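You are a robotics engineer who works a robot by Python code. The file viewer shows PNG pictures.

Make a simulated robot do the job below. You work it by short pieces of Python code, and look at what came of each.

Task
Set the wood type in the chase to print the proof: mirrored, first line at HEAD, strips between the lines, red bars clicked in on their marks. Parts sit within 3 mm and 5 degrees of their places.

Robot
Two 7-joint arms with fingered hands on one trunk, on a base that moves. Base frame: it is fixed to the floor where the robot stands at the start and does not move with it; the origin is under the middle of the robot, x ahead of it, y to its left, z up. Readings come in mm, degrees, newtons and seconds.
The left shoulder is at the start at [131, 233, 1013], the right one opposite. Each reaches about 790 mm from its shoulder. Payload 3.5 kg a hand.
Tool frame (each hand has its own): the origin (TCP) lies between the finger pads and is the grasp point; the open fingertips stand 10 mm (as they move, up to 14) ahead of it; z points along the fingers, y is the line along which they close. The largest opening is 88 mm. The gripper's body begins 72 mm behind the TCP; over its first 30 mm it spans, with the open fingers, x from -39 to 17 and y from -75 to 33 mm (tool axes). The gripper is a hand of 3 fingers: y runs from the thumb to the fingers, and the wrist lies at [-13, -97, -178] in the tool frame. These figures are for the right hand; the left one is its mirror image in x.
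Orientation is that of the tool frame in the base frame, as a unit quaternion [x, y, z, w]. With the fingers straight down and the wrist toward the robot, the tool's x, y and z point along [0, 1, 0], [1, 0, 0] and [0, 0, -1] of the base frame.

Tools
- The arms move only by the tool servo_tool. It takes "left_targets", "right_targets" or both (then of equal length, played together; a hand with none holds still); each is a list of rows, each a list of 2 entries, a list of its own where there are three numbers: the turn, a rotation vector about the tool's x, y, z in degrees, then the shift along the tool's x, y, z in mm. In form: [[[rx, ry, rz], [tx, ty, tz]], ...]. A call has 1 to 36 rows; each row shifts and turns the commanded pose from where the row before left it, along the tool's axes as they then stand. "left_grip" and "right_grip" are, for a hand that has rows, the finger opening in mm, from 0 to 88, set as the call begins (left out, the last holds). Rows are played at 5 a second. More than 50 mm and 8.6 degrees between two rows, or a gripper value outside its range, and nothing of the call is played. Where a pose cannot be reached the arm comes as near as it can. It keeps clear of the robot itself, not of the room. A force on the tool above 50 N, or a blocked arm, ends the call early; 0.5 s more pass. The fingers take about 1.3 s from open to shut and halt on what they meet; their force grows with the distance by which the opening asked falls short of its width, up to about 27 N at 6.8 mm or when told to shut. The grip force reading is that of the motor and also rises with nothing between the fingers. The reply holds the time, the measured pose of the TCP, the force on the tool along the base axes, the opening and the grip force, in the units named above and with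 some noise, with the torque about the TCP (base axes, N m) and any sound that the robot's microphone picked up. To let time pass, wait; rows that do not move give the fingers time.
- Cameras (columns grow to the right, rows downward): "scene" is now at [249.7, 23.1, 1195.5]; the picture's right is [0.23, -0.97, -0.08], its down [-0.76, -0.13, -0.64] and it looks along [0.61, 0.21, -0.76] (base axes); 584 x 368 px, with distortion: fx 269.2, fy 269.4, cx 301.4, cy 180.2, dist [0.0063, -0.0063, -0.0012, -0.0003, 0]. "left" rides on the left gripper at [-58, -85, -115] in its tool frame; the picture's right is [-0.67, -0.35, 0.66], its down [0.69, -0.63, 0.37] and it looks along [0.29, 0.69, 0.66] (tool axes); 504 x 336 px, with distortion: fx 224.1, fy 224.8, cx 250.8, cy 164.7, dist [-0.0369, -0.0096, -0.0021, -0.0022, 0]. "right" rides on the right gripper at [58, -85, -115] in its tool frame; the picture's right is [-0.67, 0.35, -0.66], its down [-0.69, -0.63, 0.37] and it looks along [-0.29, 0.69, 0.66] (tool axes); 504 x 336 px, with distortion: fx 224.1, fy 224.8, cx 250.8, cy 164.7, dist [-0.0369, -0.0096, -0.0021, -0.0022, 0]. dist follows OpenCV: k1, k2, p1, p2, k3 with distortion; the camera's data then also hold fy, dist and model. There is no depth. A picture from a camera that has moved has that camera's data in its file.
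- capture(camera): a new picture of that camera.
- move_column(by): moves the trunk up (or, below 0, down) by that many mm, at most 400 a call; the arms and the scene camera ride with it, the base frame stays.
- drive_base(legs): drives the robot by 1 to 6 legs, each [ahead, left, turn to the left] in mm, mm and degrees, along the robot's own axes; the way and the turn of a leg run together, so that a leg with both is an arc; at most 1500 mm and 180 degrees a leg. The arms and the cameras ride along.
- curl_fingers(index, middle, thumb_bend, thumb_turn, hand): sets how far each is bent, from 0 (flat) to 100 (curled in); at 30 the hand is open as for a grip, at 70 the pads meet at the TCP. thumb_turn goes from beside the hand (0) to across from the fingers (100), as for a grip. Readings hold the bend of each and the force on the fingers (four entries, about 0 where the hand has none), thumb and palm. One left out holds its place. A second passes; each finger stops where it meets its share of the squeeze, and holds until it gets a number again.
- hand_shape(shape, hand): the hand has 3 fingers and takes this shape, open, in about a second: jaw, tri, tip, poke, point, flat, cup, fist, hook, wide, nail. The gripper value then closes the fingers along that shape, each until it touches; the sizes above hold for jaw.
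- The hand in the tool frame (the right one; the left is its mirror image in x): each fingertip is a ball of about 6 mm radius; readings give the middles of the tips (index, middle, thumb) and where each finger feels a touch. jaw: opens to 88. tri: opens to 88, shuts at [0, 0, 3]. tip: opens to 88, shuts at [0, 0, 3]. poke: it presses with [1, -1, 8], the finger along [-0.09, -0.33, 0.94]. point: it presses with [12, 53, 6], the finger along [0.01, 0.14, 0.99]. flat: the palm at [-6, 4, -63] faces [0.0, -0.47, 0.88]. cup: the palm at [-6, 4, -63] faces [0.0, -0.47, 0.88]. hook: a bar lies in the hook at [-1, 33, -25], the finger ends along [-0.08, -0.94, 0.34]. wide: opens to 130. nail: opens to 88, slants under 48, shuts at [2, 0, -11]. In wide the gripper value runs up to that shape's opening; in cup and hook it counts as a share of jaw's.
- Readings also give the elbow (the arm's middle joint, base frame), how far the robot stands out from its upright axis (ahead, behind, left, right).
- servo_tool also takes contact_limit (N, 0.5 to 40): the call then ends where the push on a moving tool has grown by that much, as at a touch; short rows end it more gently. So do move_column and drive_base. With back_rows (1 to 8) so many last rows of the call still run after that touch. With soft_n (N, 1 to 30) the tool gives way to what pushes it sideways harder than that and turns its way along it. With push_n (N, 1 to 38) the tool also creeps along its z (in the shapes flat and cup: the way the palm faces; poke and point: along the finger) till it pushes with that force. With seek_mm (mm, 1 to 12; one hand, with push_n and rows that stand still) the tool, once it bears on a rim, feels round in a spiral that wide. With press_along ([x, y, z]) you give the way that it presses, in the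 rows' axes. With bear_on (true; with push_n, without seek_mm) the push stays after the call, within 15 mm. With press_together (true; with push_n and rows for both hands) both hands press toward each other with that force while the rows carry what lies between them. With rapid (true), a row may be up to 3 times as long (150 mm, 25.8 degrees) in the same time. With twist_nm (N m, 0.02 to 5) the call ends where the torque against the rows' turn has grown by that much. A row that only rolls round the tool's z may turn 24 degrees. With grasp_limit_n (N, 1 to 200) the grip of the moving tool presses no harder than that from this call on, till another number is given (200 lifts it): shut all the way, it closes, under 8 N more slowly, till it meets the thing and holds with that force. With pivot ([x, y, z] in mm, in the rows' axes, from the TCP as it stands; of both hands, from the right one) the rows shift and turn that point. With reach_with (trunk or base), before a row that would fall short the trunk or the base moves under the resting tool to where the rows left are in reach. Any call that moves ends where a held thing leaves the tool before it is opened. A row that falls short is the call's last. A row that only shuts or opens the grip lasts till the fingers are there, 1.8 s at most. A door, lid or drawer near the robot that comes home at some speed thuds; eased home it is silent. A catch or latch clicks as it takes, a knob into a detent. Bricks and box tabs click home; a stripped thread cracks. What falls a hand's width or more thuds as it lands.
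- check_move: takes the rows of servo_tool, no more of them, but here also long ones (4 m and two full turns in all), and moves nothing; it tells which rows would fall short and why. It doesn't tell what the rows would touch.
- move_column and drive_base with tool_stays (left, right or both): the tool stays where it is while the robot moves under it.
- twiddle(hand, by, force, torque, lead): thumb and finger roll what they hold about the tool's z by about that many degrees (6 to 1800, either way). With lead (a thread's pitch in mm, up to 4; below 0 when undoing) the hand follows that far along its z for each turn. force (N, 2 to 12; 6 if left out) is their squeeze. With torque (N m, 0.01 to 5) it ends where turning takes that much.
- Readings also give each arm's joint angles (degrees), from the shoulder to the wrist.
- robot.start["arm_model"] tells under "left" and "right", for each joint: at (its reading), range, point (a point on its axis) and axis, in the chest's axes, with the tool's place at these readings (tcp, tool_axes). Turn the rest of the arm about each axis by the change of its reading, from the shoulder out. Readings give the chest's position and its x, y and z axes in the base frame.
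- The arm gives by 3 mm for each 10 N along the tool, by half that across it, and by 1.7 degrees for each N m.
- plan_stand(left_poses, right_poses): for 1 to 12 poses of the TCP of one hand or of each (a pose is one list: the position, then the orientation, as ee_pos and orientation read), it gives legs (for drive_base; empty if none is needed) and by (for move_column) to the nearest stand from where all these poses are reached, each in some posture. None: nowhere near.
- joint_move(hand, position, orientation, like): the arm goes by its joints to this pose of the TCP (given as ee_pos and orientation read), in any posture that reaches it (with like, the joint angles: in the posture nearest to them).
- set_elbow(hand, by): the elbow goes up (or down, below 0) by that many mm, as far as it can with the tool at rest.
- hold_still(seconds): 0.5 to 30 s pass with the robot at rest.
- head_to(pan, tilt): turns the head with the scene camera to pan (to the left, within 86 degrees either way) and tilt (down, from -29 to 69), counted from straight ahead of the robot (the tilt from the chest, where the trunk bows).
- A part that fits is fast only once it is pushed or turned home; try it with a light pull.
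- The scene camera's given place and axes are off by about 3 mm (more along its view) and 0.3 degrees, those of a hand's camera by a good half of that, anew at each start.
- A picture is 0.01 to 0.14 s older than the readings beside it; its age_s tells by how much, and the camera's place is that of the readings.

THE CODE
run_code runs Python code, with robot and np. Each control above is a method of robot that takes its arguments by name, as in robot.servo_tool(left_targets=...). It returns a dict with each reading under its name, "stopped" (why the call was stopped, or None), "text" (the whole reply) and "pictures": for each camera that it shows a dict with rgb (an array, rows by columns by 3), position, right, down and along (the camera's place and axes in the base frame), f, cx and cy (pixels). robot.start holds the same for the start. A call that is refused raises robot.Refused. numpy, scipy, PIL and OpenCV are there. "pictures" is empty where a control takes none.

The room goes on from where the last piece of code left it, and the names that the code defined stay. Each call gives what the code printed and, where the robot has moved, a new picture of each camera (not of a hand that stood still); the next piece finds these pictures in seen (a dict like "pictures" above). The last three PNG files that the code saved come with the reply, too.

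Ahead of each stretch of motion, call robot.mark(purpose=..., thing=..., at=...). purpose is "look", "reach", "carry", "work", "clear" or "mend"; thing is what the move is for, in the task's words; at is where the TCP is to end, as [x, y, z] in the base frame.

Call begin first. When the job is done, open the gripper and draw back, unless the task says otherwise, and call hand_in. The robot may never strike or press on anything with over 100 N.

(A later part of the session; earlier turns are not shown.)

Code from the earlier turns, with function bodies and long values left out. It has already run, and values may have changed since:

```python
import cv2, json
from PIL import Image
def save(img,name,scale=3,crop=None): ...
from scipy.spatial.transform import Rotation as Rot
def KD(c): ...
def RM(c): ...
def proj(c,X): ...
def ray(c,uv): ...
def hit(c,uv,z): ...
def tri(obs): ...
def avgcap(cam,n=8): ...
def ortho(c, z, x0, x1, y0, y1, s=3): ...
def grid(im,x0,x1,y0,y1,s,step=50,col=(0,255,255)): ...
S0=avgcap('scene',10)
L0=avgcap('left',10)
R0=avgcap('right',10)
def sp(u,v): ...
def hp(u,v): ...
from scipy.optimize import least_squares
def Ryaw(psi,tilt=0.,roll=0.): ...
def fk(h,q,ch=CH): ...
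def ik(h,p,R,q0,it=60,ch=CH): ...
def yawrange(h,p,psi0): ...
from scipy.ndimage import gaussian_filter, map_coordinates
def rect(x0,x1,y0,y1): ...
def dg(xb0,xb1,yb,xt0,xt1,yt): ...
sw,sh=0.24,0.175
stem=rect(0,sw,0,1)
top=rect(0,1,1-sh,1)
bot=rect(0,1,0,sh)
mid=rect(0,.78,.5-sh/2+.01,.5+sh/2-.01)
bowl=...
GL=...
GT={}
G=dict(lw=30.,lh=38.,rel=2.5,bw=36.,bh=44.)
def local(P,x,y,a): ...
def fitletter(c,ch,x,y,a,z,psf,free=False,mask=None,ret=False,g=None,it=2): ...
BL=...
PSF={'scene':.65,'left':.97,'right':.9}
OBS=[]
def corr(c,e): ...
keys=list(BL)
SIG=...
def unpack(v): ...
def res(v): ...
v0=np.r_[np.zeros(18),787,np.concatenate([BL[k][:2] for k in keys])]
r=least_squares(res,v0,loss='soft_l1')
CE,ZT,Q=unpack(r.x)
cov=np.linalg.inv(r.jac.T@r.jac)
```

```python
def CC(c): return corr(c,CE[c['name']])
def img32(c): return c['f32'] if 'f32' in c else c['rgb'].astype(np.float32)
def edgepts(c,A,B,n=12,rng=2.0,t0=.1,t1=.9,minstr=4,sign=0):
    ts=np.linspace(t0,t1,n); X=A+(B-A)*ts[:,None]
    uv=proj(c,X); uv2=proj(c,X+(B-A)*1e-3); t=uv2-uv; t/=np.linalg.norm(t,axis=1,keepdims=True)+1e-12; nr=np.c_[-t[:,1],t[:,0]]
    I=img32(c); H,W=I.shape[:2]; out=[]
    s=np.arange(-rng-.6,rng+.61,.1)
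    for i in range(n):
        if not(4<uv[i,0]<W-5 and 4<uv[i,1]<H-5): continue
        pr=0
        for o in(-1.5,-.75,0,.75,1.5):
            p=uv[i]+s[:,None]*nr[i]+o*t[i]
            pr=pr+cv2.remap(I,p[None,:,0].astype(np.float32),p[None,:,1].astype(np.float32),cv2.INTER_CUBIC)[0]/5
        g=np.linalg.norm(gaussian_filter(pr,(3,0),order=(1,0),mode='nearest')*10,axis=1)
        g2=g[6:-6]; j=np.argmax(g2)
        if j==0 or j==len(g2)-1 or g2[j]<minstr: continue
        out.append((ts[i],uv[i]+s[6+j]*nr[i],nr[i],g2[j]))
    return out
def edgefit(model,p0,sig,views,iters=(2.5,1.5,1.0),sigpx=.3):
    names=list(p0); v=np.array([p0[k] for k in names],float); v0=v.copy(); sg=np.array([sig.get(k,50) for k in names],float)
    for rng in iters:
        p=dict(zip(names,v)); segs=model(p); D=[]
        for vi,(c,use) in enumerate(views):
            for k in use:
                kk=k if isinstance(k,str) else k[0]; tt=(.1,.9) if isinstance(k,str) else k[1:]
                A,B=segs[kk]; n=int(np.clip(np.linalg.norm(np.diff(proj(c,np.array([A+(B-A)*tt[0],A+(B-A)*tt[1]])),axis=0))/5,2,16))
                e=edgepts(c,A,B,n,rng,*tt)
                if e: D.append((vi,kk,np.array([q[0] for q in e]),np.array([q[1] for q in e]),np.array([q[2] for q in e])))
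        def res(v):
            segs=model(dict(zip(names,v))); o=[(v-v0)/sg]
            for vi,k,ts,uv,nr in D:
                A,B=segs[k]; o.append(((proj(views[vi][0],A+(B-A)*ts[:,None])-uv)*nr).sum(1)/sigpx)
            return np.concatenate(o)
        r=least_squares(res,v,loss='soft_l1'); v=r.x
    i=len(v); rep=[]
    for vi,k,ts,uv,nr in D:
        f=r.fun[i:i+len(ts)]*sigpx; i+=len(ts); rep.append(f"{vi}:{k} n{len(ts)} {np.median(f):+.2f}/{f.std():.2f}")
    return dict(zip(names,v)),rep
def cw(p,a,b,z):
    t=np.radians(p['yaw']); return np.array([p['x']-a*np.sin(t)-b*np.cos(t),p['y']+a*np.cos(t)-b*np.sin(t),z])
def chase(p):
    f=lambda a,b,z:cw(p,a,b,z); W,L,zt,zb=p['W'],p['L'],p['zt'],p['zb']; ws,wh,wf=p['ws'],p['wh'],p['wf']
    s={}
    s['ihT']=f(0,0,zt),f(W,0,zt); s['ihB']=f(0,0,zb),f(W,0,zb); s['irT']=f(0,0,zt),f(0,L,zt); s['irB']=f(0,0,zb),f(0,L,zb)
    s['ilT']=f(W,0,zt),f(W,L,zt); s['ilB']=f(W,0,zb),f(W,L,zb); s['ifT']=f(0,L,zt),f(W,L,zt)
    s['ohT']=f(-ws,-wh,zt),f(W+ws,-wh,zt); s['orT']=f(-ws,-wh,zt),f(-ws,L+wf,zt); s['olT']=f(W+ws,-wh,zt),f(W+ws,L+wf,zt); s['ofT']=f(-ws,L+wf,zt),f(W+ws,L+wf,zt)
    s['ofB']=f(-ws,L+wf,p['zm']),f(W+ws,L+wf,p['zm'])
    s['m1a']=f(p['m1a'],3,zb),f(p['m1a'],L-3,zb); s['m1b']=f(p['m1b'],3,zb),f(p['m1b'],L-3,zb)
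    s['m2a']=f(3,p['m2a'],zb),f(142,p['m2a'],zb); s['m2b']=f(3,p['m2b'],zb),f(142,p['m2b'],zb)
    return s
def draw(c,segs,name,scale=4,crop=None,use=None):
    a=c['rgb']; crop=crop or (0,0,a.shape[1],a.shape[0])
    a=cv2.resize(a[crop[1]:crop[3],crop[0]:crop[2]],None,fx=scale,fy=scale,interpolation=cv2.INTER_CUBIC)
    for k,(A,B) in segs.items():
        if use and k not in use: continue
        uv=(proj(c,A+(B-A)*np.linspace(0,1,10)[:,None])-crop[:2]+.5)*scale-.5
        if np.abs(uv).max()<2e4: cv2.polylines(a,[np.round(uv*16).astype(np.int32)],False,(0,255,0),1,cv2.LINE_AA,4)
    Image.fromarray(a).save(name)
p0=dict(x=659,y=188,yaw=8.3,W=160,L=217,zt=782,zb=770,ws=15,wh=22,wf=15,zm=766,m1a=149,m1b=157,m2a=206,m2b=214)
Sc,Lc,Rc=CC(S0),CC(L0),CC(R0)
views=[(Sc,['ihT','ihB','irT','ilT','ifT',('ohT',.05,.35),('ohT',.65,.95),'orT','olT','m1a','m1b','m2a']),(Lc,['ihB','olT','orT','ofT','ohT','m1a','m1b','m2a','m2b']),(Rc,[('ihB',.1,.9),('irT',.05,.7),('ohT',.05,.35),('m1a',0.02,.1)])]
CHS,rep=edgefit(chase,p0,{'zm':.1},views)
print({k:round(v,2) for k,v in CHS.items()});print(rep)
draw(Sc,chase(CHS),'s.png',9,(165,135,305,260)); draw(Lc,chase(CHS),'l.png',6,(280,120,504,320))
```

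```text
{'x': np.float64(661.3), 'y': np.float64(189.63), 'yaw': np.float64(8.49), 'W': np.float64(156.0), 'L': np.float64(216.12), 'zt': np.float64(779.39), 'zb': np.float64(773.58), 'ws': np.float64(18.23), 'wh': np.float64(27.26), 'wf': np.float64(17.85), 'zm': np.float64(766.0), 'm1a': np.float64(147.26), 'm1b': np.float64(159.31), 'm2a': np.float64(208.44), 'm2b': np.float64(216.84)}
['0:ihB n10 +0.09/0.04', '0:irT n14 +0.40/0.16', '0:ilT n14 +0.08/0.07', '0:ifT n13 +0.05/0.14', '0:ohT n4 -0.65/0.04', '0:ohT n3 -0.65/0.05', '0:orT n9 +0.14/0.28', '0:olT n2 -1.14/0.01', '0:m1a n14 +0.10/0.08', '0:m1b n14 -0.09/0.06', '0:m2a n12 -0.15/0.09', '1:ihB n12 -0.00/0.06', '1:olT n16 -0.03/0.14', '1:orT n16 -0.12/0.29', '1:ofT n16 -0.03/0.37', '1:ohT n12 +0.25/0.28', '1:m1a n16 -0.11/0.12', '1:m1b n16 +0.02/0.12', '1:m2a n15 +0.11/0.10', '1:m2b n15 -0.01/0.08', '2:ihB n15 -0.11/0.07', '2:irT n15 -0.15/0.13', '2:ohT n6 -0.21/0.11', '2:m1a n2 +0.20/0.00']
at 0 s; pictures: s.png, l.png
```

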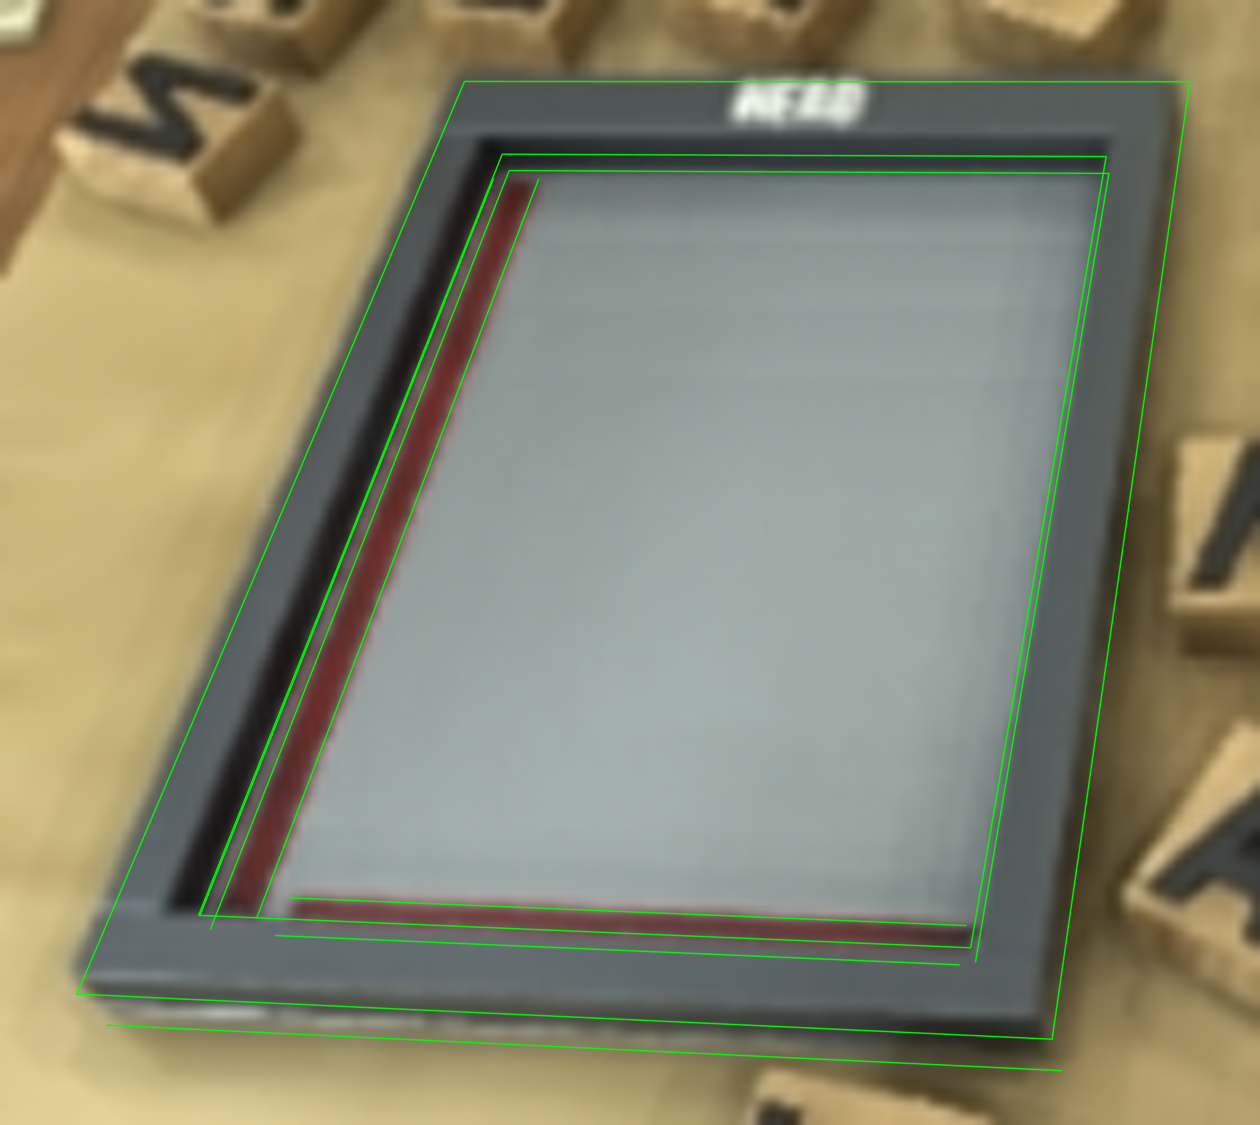

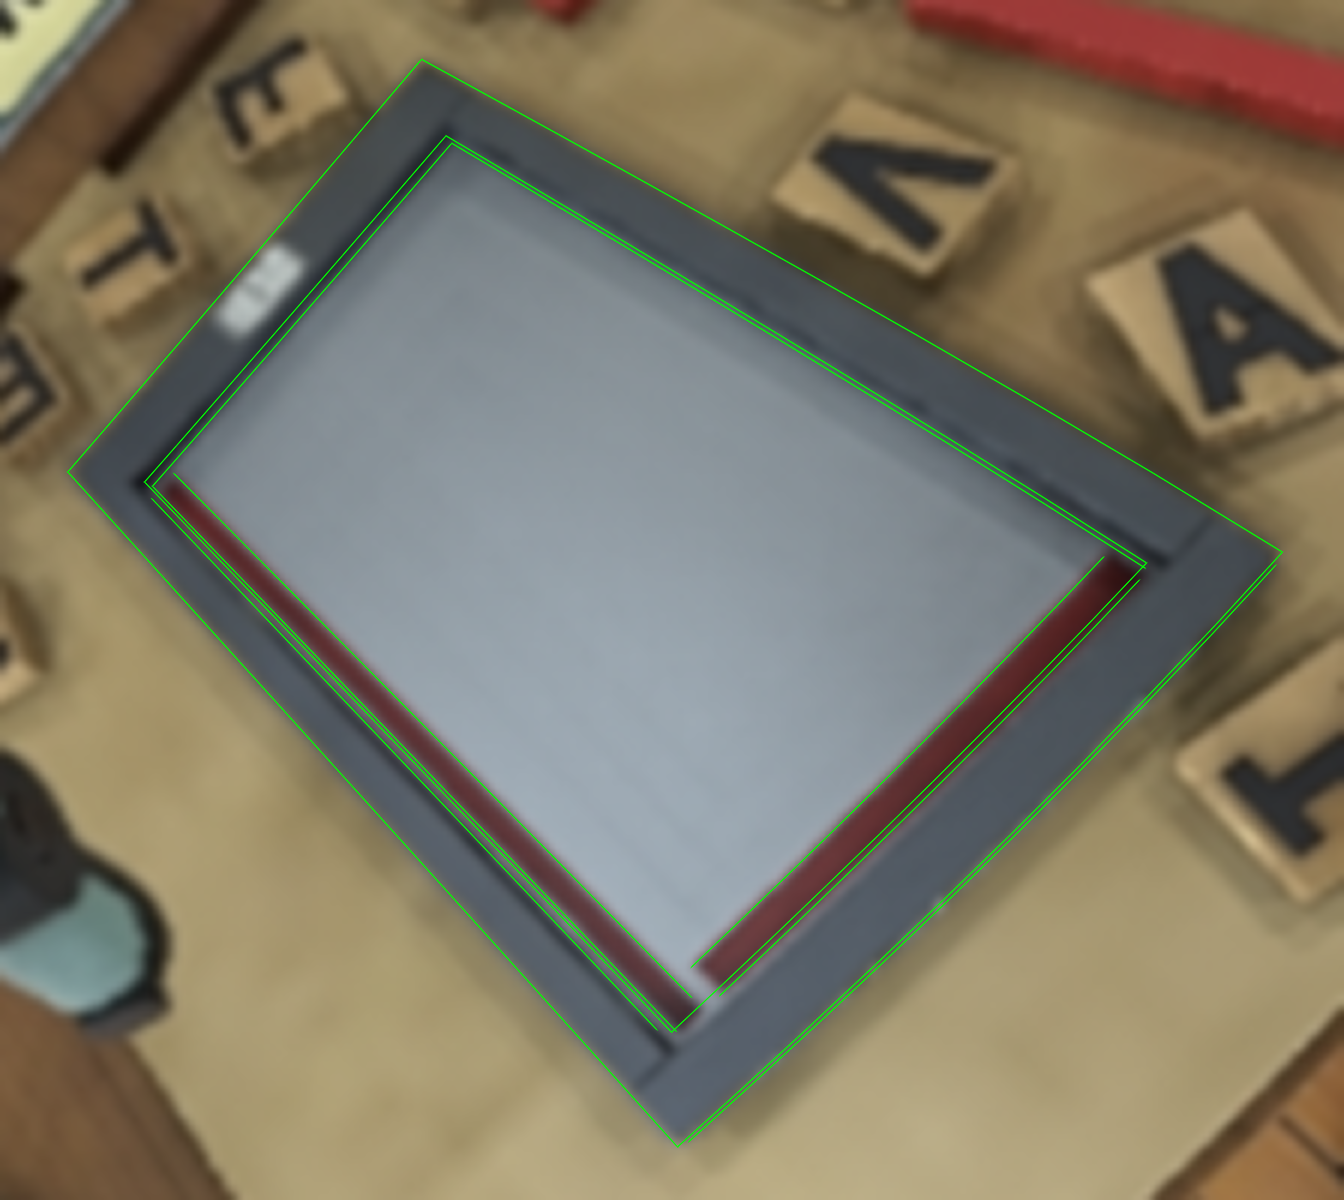

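```python
def cp(u,v,s,o): return np.array([(u+.5)/s-.5+o[0],(v+.5)/s-.5+o[1]])
s9=lambda u,v:cp(u,v,9,(165,135)); l8=lambda u,v:cp(u,v,8,(280,110)); r8=lambda u,v:cp(u,v,8,(0,60))
pts={'iFL':[(Sc,s9(478,138)),(Lc,l8(172,722))],'iFR':[(Sc,s9(1113,138)),(Lc,l8(598,243)),(Rc,r8(722,97))],'iNL':[(Sc,s9(165,912)),(Lc,l8(893,1490))],'iNR':[(Sc,s9(972,948)),(Lc,l8(1562,830))],
'oFL':[(Sc,s9(457,73)),(Lc,l8(98,708))],'oFR':[(Sc,s9(1178,75)),(Lc,l8(570,165)),(Rc,r8(835,100))],'oNL':[(Sc,s9(75,975)),(Lc,l8(905,1605))],'oNR':[(Sc,s9(1040,1015)),(Lc,l8(1702,815))],
'm2L':[(Sc,s9(293,897)),(Lc,l8(928,1366))],'m1F':[(Sc,s9(541,180)),(Lc,l8(232,716))]}
for k,o in pts.items():
    X,e=tri(o); t=np.radians(8.5); d=X[:2]-[661,189]
    print(k,X.round(1),np.round([-d[0]*np.sin(t)+d[1]*np.cos(t),-d[0]*np.cos(t)-d[1]*np.sin(t)],1),e)
p0=dict(x=661,y=189,yaw=8.5,W=160,L=219,zt=785,zb=773,ws=15,wh=23,wf=15,zm=766,m1a=147.5,m1b=157,m2a=208.5,m2b=217)
views=[(Sc,['ihT','ihB','irT','ilT','ifT',('ohT',.05,.35),('ohT',.65,.95),'olT','m1a','m2a']),(Lc,['ihB','olT','orT','ofT','ohT','m1a','m2a','m2b']),(Rc,[('ihB',.1,.9),('irT',.05,.7),('ohT',.05,.35),('m1a',0.02,.1)])]
CHS,rep=edgefit(chase,p0,{'zm':.1},views,iters=(1.3,1.0,.8))
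print({k:round(float(v),2) for k,v in CHS.items()});print(rep)
draw(Sc,chase(CHS),'s.png',9,(165,135,305,260)); draw(Lc,chase(CHS),'l.png',6,(280,120,504,320))
```

```text
iFL [637.4 347.1 786.2] [159.8  -0. ] [array([ 0.3, -0.3]), array([0.1, 0.5])]
iFR [658.6 186.5 787.7] [-2.1  2.8] [array([-0.2,  0.3]), array([0.2, 0. ]), array([ 0.4, -0.3])]
iNL [420.3 314.3 786.7] [159.5 219.6] [array([-0.3,  0.2]), array([-0. , -0.5])]
iNR [443.9 155.3 786.4] [ -1.3 219.7] [array([-0.1,  0.1]), array([-0.1, -0.2])]
oFL [654.3 360.4 790.1] [170.5 -18.8] [array([-0.1,  0.1]), array([-0. , -0.1])]
oFR [682.5 176.  787. ] [-16.  -19.4] [array([-0.1,  0.6]), array([ 0.1, -0.3]), array([ 0.3, -0.6])]
oNL [404.7 324.8 786.6] [172.2 233.4] [array([-0.2,  0.1]), array([-0. , -0.3])]
oNR [433.2 139.  786.2] [-15.8 232.7] [array([-0.3,  0.3]), array([-0.1, -0.4])]
m2L [433.9 297.7 774.9] [141.1 208.6] [array([ 0., -0.]), array([0., 0.])]
m1F [637.2 335.6 771.6] [148.5   1.9] [array([-0.3,  0.3]), array([-0.1, -0.4])]
{'x': 661.76, 'y': 187.14, 'yaw': 8.47, 'W': 161.6, 'L': 219.81, 'zt': 786.41, 'zb': 773.37, 'ws': 13.67, 'wh': 21.58, 'wf': 14.64, 'zm': 766.0, 'm1a': 149.9, 'm1b': 157.0, 'm2a': 208.49, 'm2b': 216.95}
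['0:ihT n11 +0.08/0.32', '0:ihB n11 +0.08/0.05', '0:irT n13 -0.02/0.09', '0:ilT n14 -0.05/0.07', '0:ifT n14 +0.02/0.21', '0:ohT n4 -0.01/0.09', '0:ohT n3 -0.02/0.05', '0:olT n16 +0.00/0.08', '0:m1a n14 +0.10/0.09', '0:m2a n12 -0.20/0.09', '1:ihB n12 -0.01/0.06', '1:olT n16 +0.01/0.14', '1:orT n16 +0.01/0.28', '1:ofT n15 +0.02/0.29', '1:ohT n12 -0.02/0.30', '1:m1a n16 -0.10/0.11', '1:m2a n15 +0.09/0.08', '1:m2b n15 -0.01/0.08', '2:ihB n15 -0.03/0.08', '2:irT n15 +0.00/0.18', '2:ohT n6 -0.06/0.12', '2:m1a n2 +0.21/0.00']
at 0 s; pictures: s.png, l.png
```

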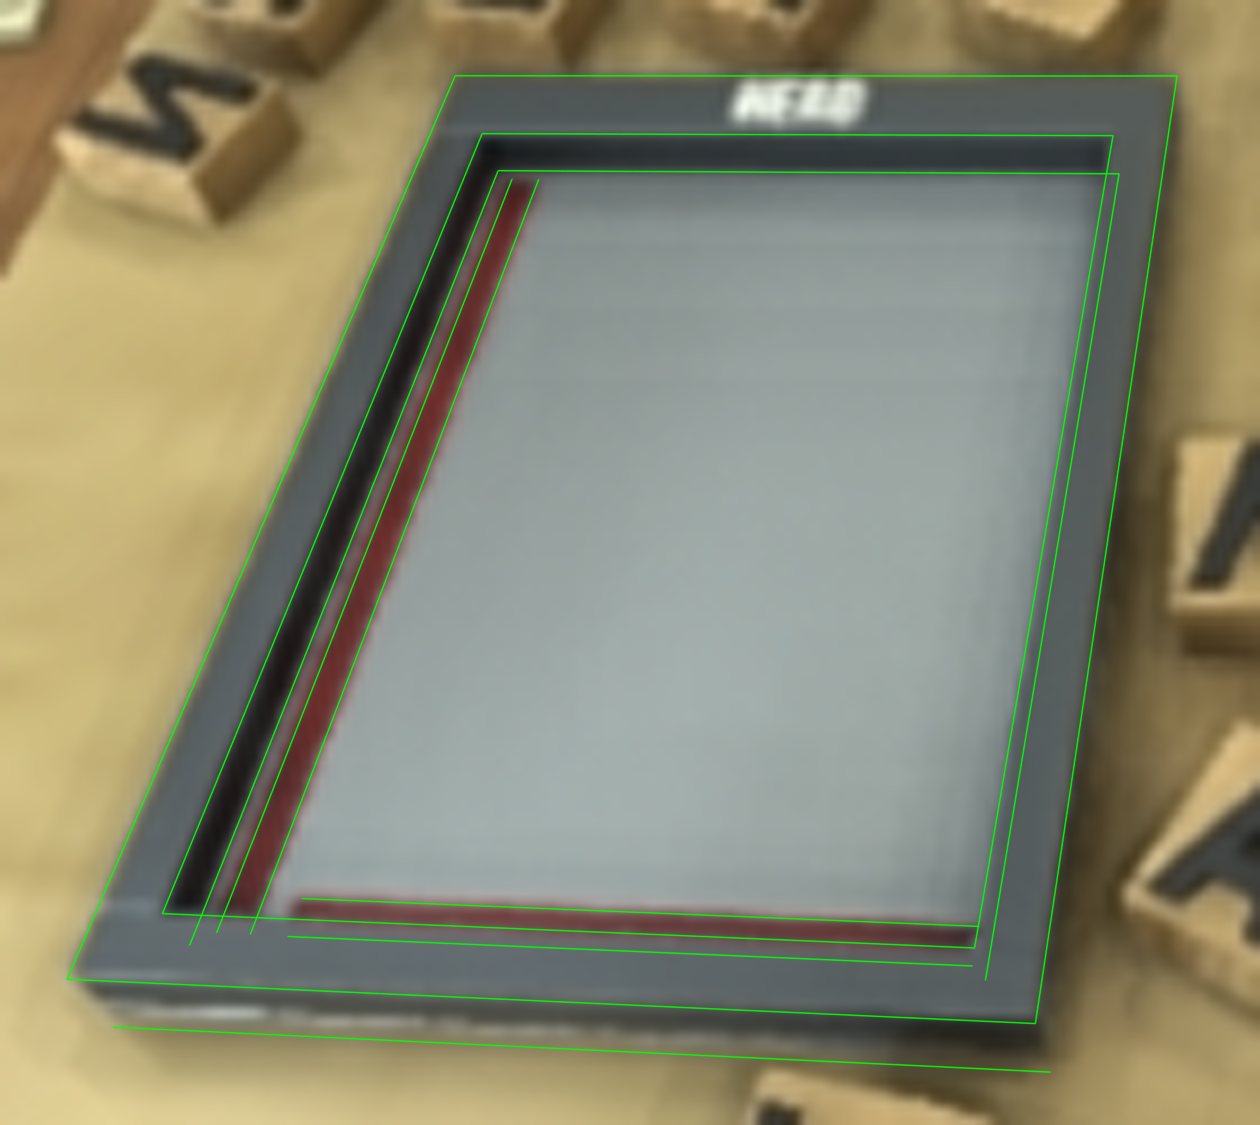

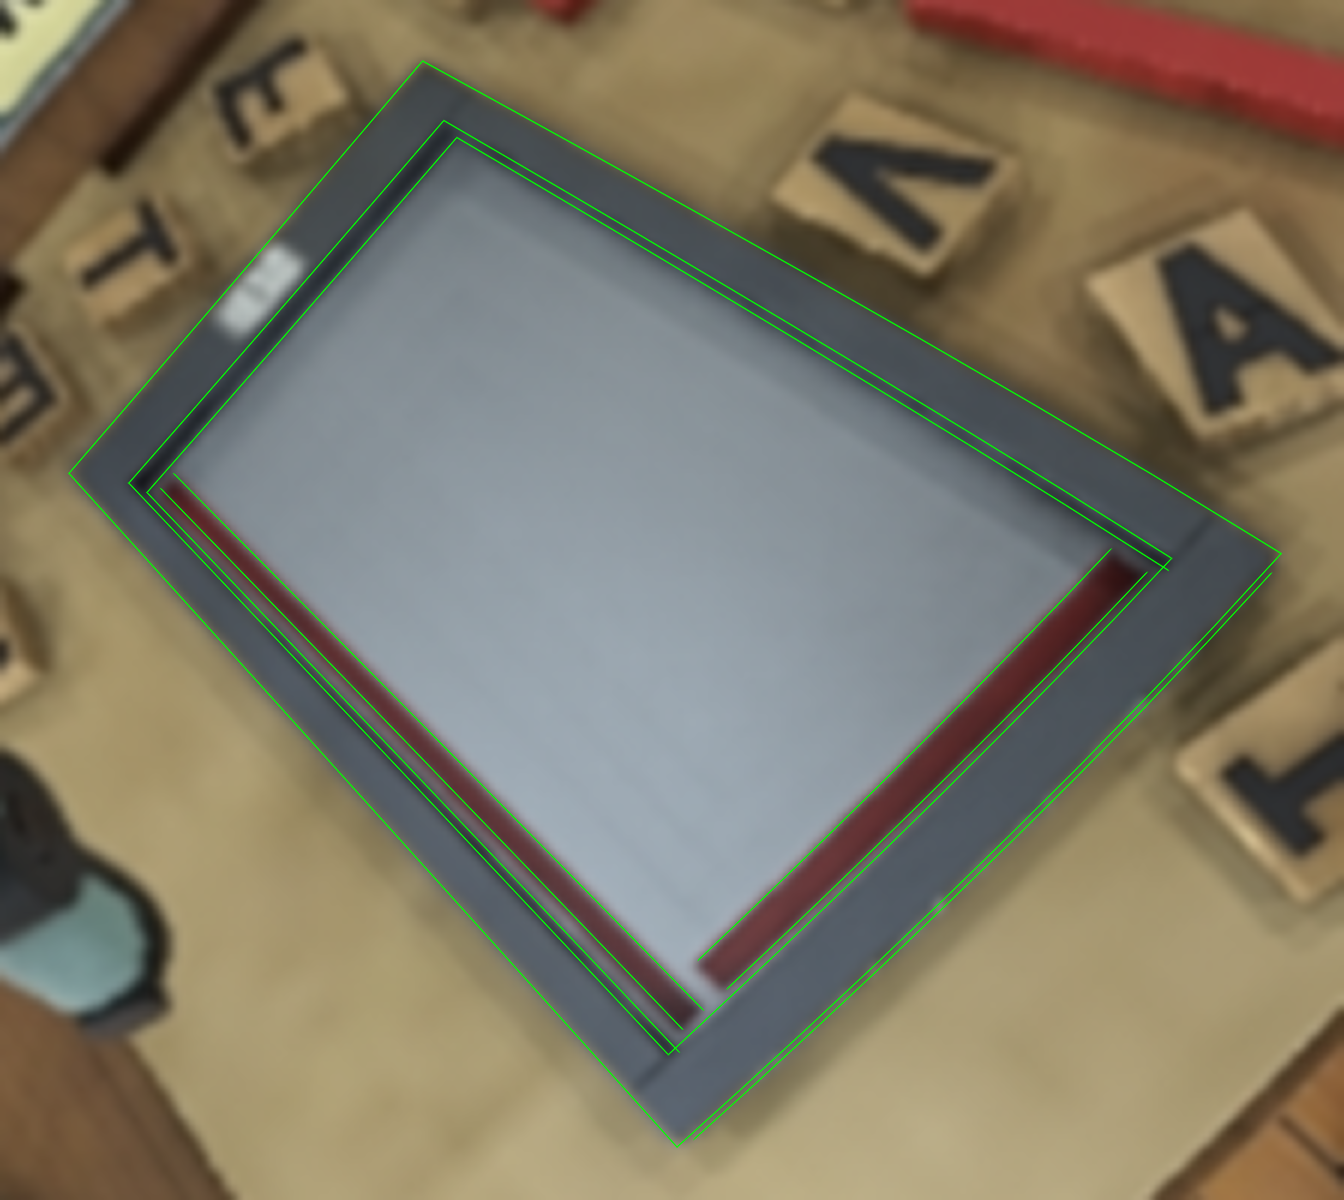

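```python
def box(p):
    t=np.radians(p['yaw']); u=np.array([np.cos(t),np.sin(t),0]); n=np.array([-np.sin(t),np.cos(t),0]); o=np.array([p['x'],p['y'],0.])
    f=lambda i,j,z:o+u*i*p['L']/2+n*j*p['w']/2+np.array([0,0,z])
    s={}
    for nm,z in (('T',p['zt']),('B',p['zb'])):
        s['p'+nm]=f(-1,1,z),f(1,1,z); s['m'+nm]=f(-1,-1,z),f(1,-1,z); s['e'+nm]=f(1,-1,z),f(1,1,z); s['s'+nm]=f(-1,-1,z),f(-1,1,z)
    for i in(-1,1):
        for j in(-1,1): s[f'v{i}{j}']=f(i,j,p['zb']),f(i,j,p['zt'])
    return s
def multi(name,items,scale,cols=1):
    ims=[]
    for c,segs,crop in items:
        if segs: draw(c,segs,'t_.jpg',scale,crop); ims.append(np.array(Image.open('t_.jpg')))
        else: ims.append(cv2.resize(c['rgb'][crop[1]:crop[3],crop[0]:crop[2]],None,fx=scale,fy=scale,interpolation=cv2.INTER_CUBIC))
    h=max(i.shape[0] for i in ims); w=max(i.shape[1] for i in ims)
    rows=(len(ims)+cols-1)//cols; o=np.zeros((h*rows,w*cols,3),np.uint8)
    for i,a in enumerate(ims): o[i//cols*h:i//cols*h+a.shape[0],i%cols*w:i%cols*w+a.shape[1]]=a
    Image.fromarray(o).save(name)
def cropof(c,segs,m=8):
    uv=proj(c,np.array([q for s in segs.values() for q in s])); H,W=c['rgb'].shape[:2]
    a=np.maximum(uv.min(0)-m,0).astype(int); b=np.minimum(uv.max(0)+m,[W,H]).astype(int); return (a[0],a[1],b[0],b[1])
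# long bar, short bar
LB,rep=edgefit(box,dict(x=687,y=30,yaw=98.5,L=216,w=14,zt=791,zb=775),{},[(Sc,['pT','mT','pB',('eT',.3,.7),('sT',.3,.7)]),(Lc,['mT','pB','pT',('sT',.3,.7)]),(Rc,['mT','pB','pT',('eT',.3,.7),('sT',.3,.7)])],iters=(2,1.3,1))
print('LB',{k:round(float(v),2) for k,v in LB.items()},rep)
SB,rep=edgefit(box,dict(x=521,y=54,yaw=16.5,L=144,w=14,zt=791,zb=775),{},[(Sc,['pT','mT',('eT',.3,.7),('sT',.3,.7),('sB',.3,.7)]),(Lc,[('mT',.4,.95),('pB',.4,.95),('pT',.4,.95),('eT',.3,.7)]),(Rc,['pT',('eT',.3,.7),('sT',.3,.7)])],iters=(2,1.3,1))
print('SB',{k:round(float(v),2) for k,v in SB.items()},rep)
multi('s.png',[(c,box(p),cropof(c,box(p))) for p in (LB,SB) for c in (Sc,Lc,Rc)],5,3)
S2,rep=edgefit(box,dict(x=765,y=211,yaw=98.5,L=144,w=9,zt=784,zb=767),{},[(Sc,['mT','pB']),(Lc,['mT','pB',('eB',.3,.7),('sT',.3,.7)]),(Rc,['mT','pB',('eT',.3,.7),('sB',.3,.7)])],iters=(2,1.3,1))
print('S2',{k:round(float(v),2) for k,v in S2.items()},rep)
S3=dict(x=494,y=-104,yaw=8.5,L=144,w=9,zt=784,zb=767)
multi('l.png',[(c,box(p),cropof(c,box(p))) for p,c in ((S2,Sc),(S2,Lc),(S2,Rc),(S3,Sc),(S3,Rc))],6,3)
def blk(k,zb=767,zt=786): return dict(x=BL[k][0],y=BL[k][1],yaw=BL[k][2],L=44,w=36,zt=zt,zb=zb)
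multi('r.png',[(c,box(blk(k)),cropof(c,box(blk(k)),5)) for k,c in (('N1',Sc),('K',Sc),('I2',Sc),('P',Sc),('V',Lc),('K',Lc),('A',Rc),('V',Rc))],8,4)
```

```text
LB {'x': 687.45, 'y': 28.98, 'yaw': 97.75, 'L': 221.04, 'w': 14.88, 'zt': 785.02, 'zb': 769.71} ['0:pT n16 -0.10/0.10', '0:mT n16 -0.07/0.16', '0:pB n10 +0.52/0.17', '0:eT n2 +0.16/0.20', '0:sT n2 -0.06/0.00', '1:mT n16 +0.23/0.26', '1:pB n16 -0.29/0.13', '1:pT n16 +0.16/0.14', '1:sT n2 -0.08/0.10', '2:mT n16 -0.03/0.16', '2:pB n16 -0.05/0.14', '2:pT n16 -0.00/0.10', '2:eT n2 -0.20/0.30', '2:sT n1 +1.06/0.00']
SB {'x': 520.59, 'y': 54.69, 'yaw': 16.88, 'L': 147.26, 'w': 14.45, 'zt': 786.48, 'zb': 772.59} ['0:pT n11 +0.60/0.34', '0:mT n11 +0.00/0.08', '0:eT n2 -0.22/0.05', '0:sT n2 -0.07/0.05', '0:sB n2 +0.20/0.00', '1:mT n12 +0.02/0.12', '1:pB n10 -0.01/0.07', '1:pT n12 +0.01/0.18', '1:eT n2 +0.18/0.05', '2:pT n13 -0.11/0.16', '2:eT n2 -0.07/0.10', '2:sT n2 -0.09/0.05']
S2 {'x': 766.83, 'y': 212.03, 'yaw': 98.52, 'L': 140.13, 'w': 4.67, 'zt': 783.54, 'zb': 758.97} ['0:mT n9 -0.03/0.08', '0:pB n7 +0.29/0.56', '1:mT n9 -0.03/0.10', '1:pB n6 +0.42/0.42', '1:sT n2 -0.04/0.00', '2:mT n11 +0.01/0.12', '2:pB n8 -0.38/0.30', '2:eT n2 -0.00/0.10', '2:sB n2 +0.04/0.05']
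at 0 s; pictures: s.png, l.png, r.png
```

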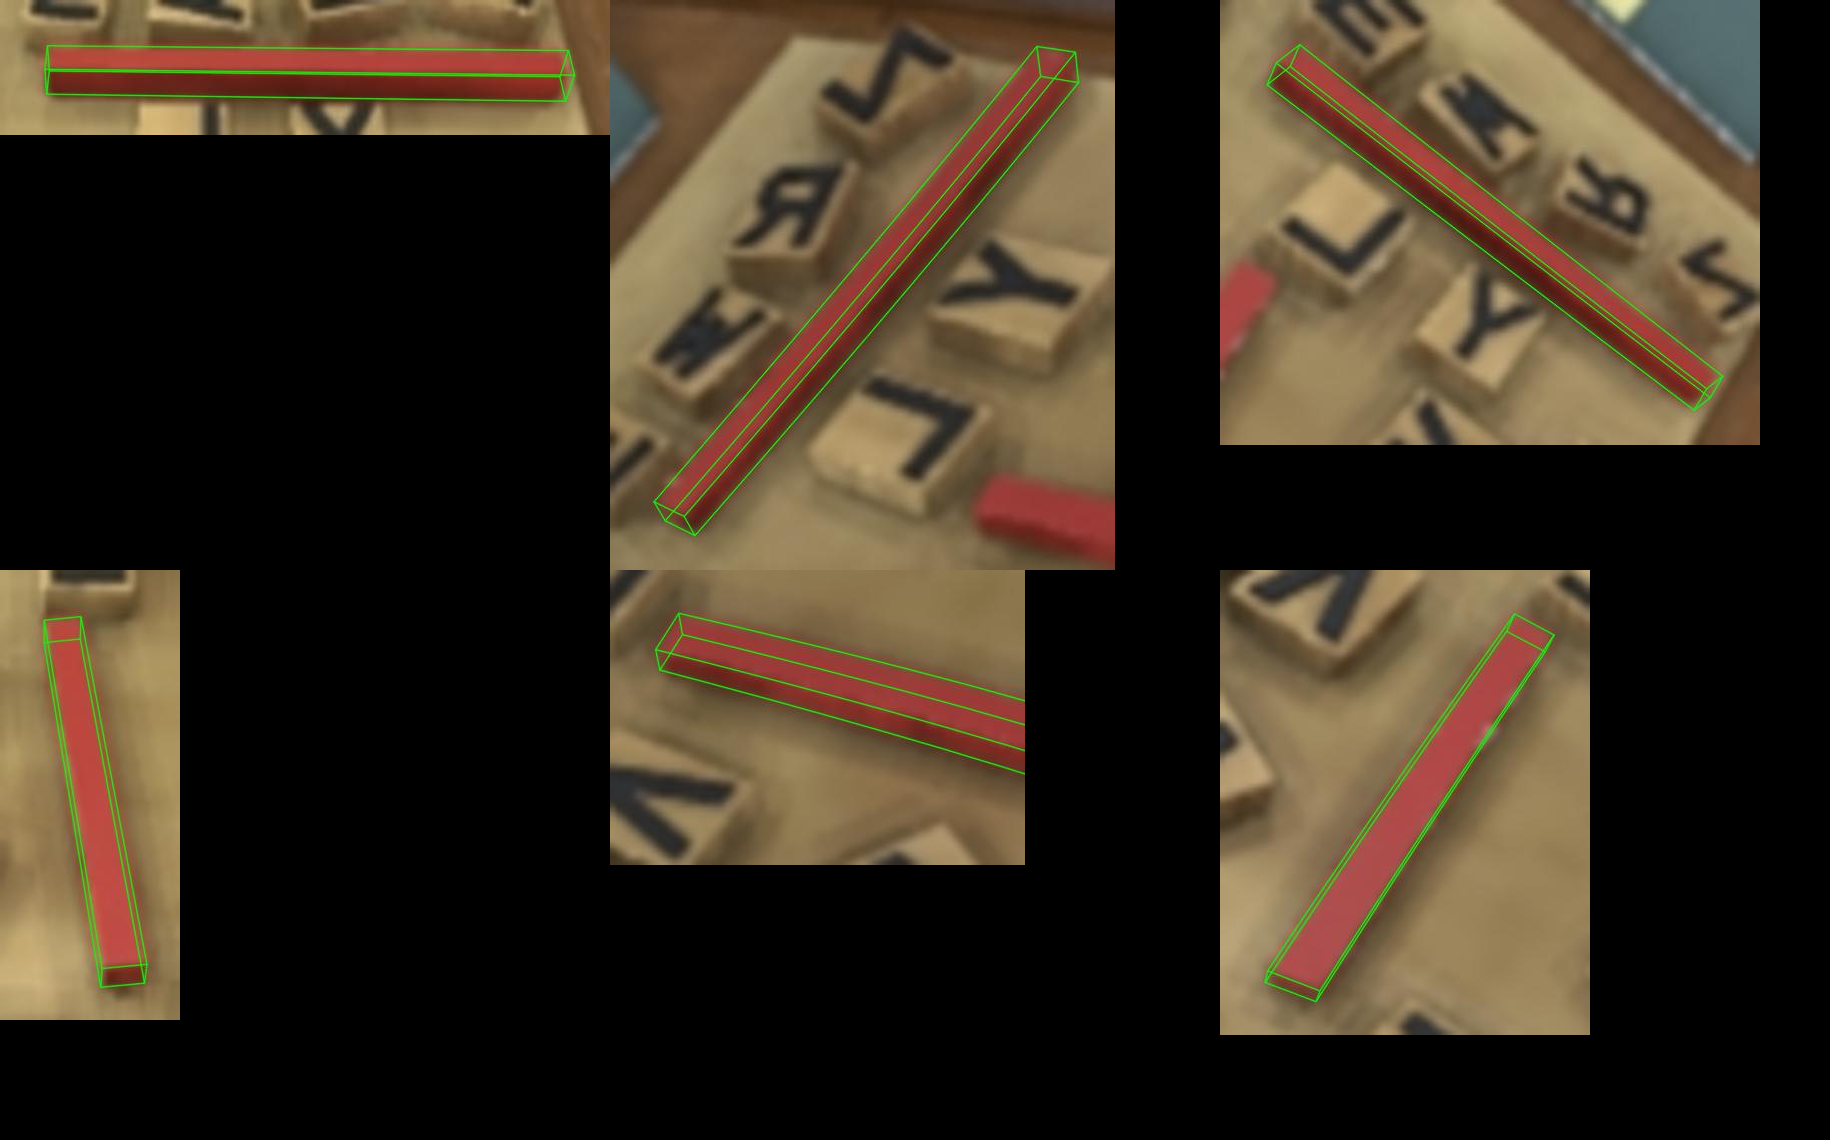

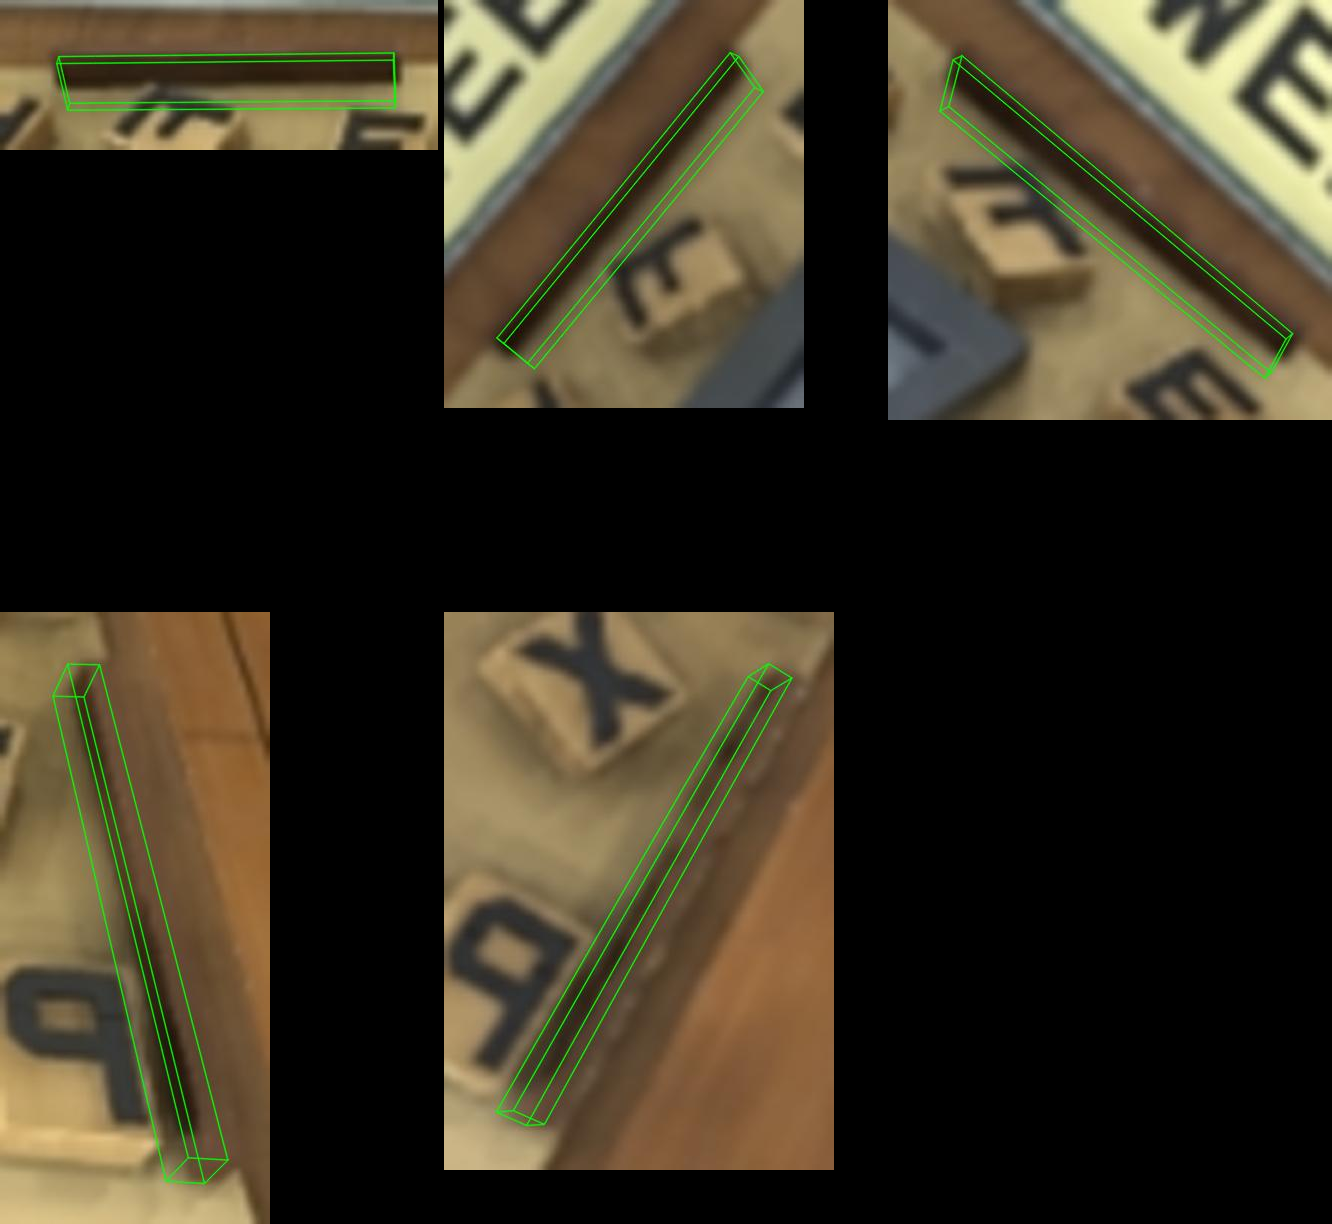

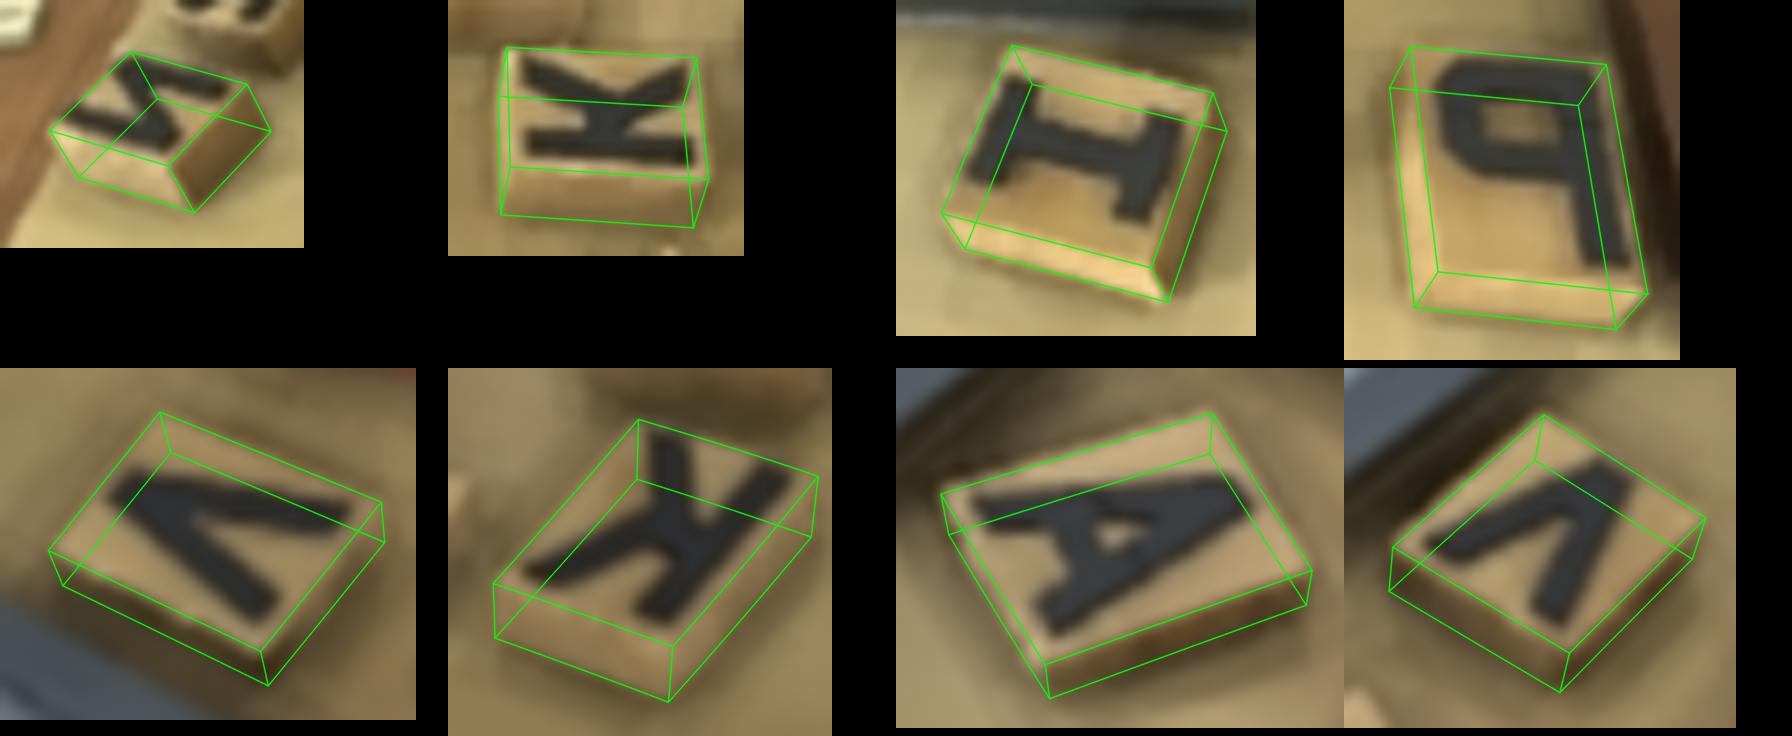

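```python
import matplotlib; matplotlib.use('Agg'); import matplotlib.pyplot as plt
def cho(c,z,p,a0,a1,b0,b1,s=5):
    A,Bb=np.meshgrid(a1-(np.arange(int((a1-a0)*s))+.5)/s,b0+(np.arange(int((b1-b0)*s))+.5)/s)
    X=np.moveaxis(cw(p,A,Bb,np.full_like(A,z)),0,-1); uv=proj(c,X).astype(np.float32)
    return cv2.remap(c['rgb'],uv[...,0],uv[...,1],cv2.INTER_CUBIC)
fig,ax=plt.subplots(3,2,figsize=(16,13))
for i,c in enumerate((Sc,Lc,Rc)):
    im=cho(c,766.5,CHS,-80,320,-150,-80,5)
    ax[i,0].imshow((255*(im/255.)**.6).astype(np.uint8),extent=(320,-80,-80,-150))
    b=-150+(np.arange(350)+.5)/5
    for a0,a1,ls in ((-45,-20,'-'),(55,70,'--')):
        pr=im[:,int((320-a1)*5):int((320-a0)*5)].mean(1)
        ax[i,1].plot(b,pr[:,0],'r'+ls); ax[i,1].plot(b,pr[:,1],'g'+ls)
    ax[i,1].grid(); 
    d=c['position'][:2]-[CHS['x'],CHS['y']]; t=np.radians(CHS['yaw'])
    print('cam a,b,h',-d[0]*np.sin(t)+d[1]*np.cos(t),-d[0]*np.cos(t)-d[1]*np.sin(t),c['position'][2]-766.5)
plt.tight_layout(); plt.savefig('s.png',dpi=100); plt.close()
fig,ax=plt.subplots(1,3,figsize=(16,10))
for i,c in enumerate((Sc,Rc)):
    im=cho(c,766.5,CHS,-300,-220,100,300,5); ax[i].imshow((255*(im/255.)**.6).astype(np.uint8),extent=(-220,-300,300,100)); ax[i].grid(alpha=.3)
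plt.tight_layout(); plt.savefig('l.png',dpi=90); plt.close()
```

```text
Traceback (most recent call last):
  File "code12", line 2, in <module>
    import matplotlib; matplotlib.use('Agg'); import matplotlib.pyplot as plt
    ^^^^^^^^^^^^^^^^^
ModuleNotFoundError: No module named 'matplotlib'
at 0 s; pictures: none, as the robot has not moved
```

```python
def cho(c,z,p,a0,a1,b0,b1,s=5):
    A,Bb=np.meshgrid(a1-(np.arange(int((a1-a0)*s))+.5)/s,b0+(np.arange(int((b1-b0)*s))+.5)/s)
    X=np.moveaxis(cw(p,A,Bb,np.full_like(A,z)),0,-1); uv=proj(c,X).astype(np.float32)
    return cv2.remap(c['rgb'],uv[...,0],uv[...,1],cv2.INTER_CUBIC)
def chg(c,z,p,a0,a1,b0,b1,s=5,step=20,gam=1):
    im=cho(c,z,p,a0,a1,b0,b1,s); im=(255*(im/255.)**gam).astype(np.uint8); col=(0,255,255)
    for b in range(int(np.ceil(b0/step)*step),int(b1)+1,step):
        r=int((b-b0)*s); cv2.putText(im,str(b),(2,r+4),0,.4,col,1)
        for a in range(int(np.ceil(a0/step)*step),int(a1)+1,step): cv2.drawMarker(im,(int((a1-a)*s),r),col,cv2.MARKER_CROSS,5,1)
    for a in range(int(np.ceil(a0/step)*step),int(a1)+1,step): cv2.putText(im,str(a),(int((a1-a)*s)-10,12),0,.4,col,1)
    return im
def toab(P,p=None):
    p=p or CHS; d=np.asarray(P,float)[...,:2]-[p['x'],p['y']]; t=np.radians(p['yaw'])
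    return np.stack([-d[...,0]*np.sin(t)+d[...,1]*np.cos(t),-d[...,0]*np.cos(t)-d[...,1]*np.sin(t)],-1)
ims=[]
for c in (Sc,Lc,Rc):
    ims.append(chg(c,766.5,CHS,-80,310,-145,-80,4.5,20,.6))
    im=cho(c,766.5,CHS,-45,-25,-140,-90,1).mean(1)
    print('cam',toab(c['position']).round(1),round(c['position'][2]-766.5,1)); print([(int(-139.5+i-.5),int(v)) for i,v in enumerate(im[:,0])])
Image.fromarray(np.vstack(ims)).save('s.png')
Image.fromarray(np.hstack([chg(c,766.5,CHS,-300,-220,110,310,6,10,.6) for c in (Sc,Rc)])).save('l.png')
```

```text
cam [-99.3 428.4] 427.0
[(-140, 109), (-139, 107), (-138, 105), (-137, 104), (-136, 102), (-135, 98), (-134, 90), (-133, 83), (-132, 75), (-131, 68), (-130, 61), (-129, 57), (-128, 56), (-127, 56), (-126, 54), (-125, 53), (-124, 54), (-123, 53), (-122, 53), (-121, 51), (-120, 50), (-119, 49), (-118, 50), (-117, 49), (-116, 50), (-115, 54), (-114, 63), (-113, 73), (-112, 84), (-111, 97), (-110, 110), (-109, 119), (-108, 125), (-107, 130), (-106, 136), (-105, 139), (-104, 140), (-103, 141), (-102, 143), (-101, 144), (-100, 145), (-99, 146), (-98, 147), (-97, 147), (-96, 148), (-95, 148), (-94, 149), (-93, 151), (-92, 152), (-91, 153)]
cam [ 85.3 257.1] 429.2
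[(-140, 94), (-139, 94), (-138, 93), (-137, 93), (-136, 91), (-135, 90), (-134, 89), (-133, 87), (-132, 85), (-131, 84), (-130, 81), (-129, 78), (-128, 75), (-127, 71), (-126, 66), (-125, 62), (-124, 58), (-123, 54), (-122, 51), (-121, 48), (-120, 46), (-119, 45), (-118, 45), (-117, 46), (-116, 49), (-115, 55), (-114, 62), (-113, 71), (-112, 80), (-111, 89), (-110, 97), (-109, 104), (-108, 110), (-107, 114), (-106, 118), (-105, 120), (-104, 122), (-103, 124), (-102, 126), (-101, 128), (-100, 130), (-99, 133), (-98, 136), (-97, 138), (-96, 141), (-95, 144), (-94, 146), (-93, 148), (-92, 150), (-91, 151)]
cam [-164.1  329.8] 439.1
[(-140, 107), (-139, 105), (-138, 103), (-137, 100), (-136, 97), (-135, 94), (-134, 91), (-133, 88), (-132, 84), (-131, 81), (-130, 77), (-129, 73), (-128, 69), (-127, 65), (-126, 61), (-125, 58), (-124, 56), (-123, 54), (-122, 52), (-121, 50), (-120, 48), (-119, 47), (-118, 46), (-117, 47), (-116, 49), (-115, 54), (-114, 61), (-113, 69), (-112, 79), (-111, 90), (-110, 99), (-109, 107), (-108, 114), (-107, 119), (-106, 122), (-105, 125), (-104, 128), (-103, 130), (-102, 132), (-101, 135), (-100, 138), (-99, 141), (-98, 144), (-97, 147), (-96, 148), (-95, 149), (-94, 150), (-93, 150), (-92, 148), (-91, 146)]
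at 0 s; pictures: s.png, l.png
```

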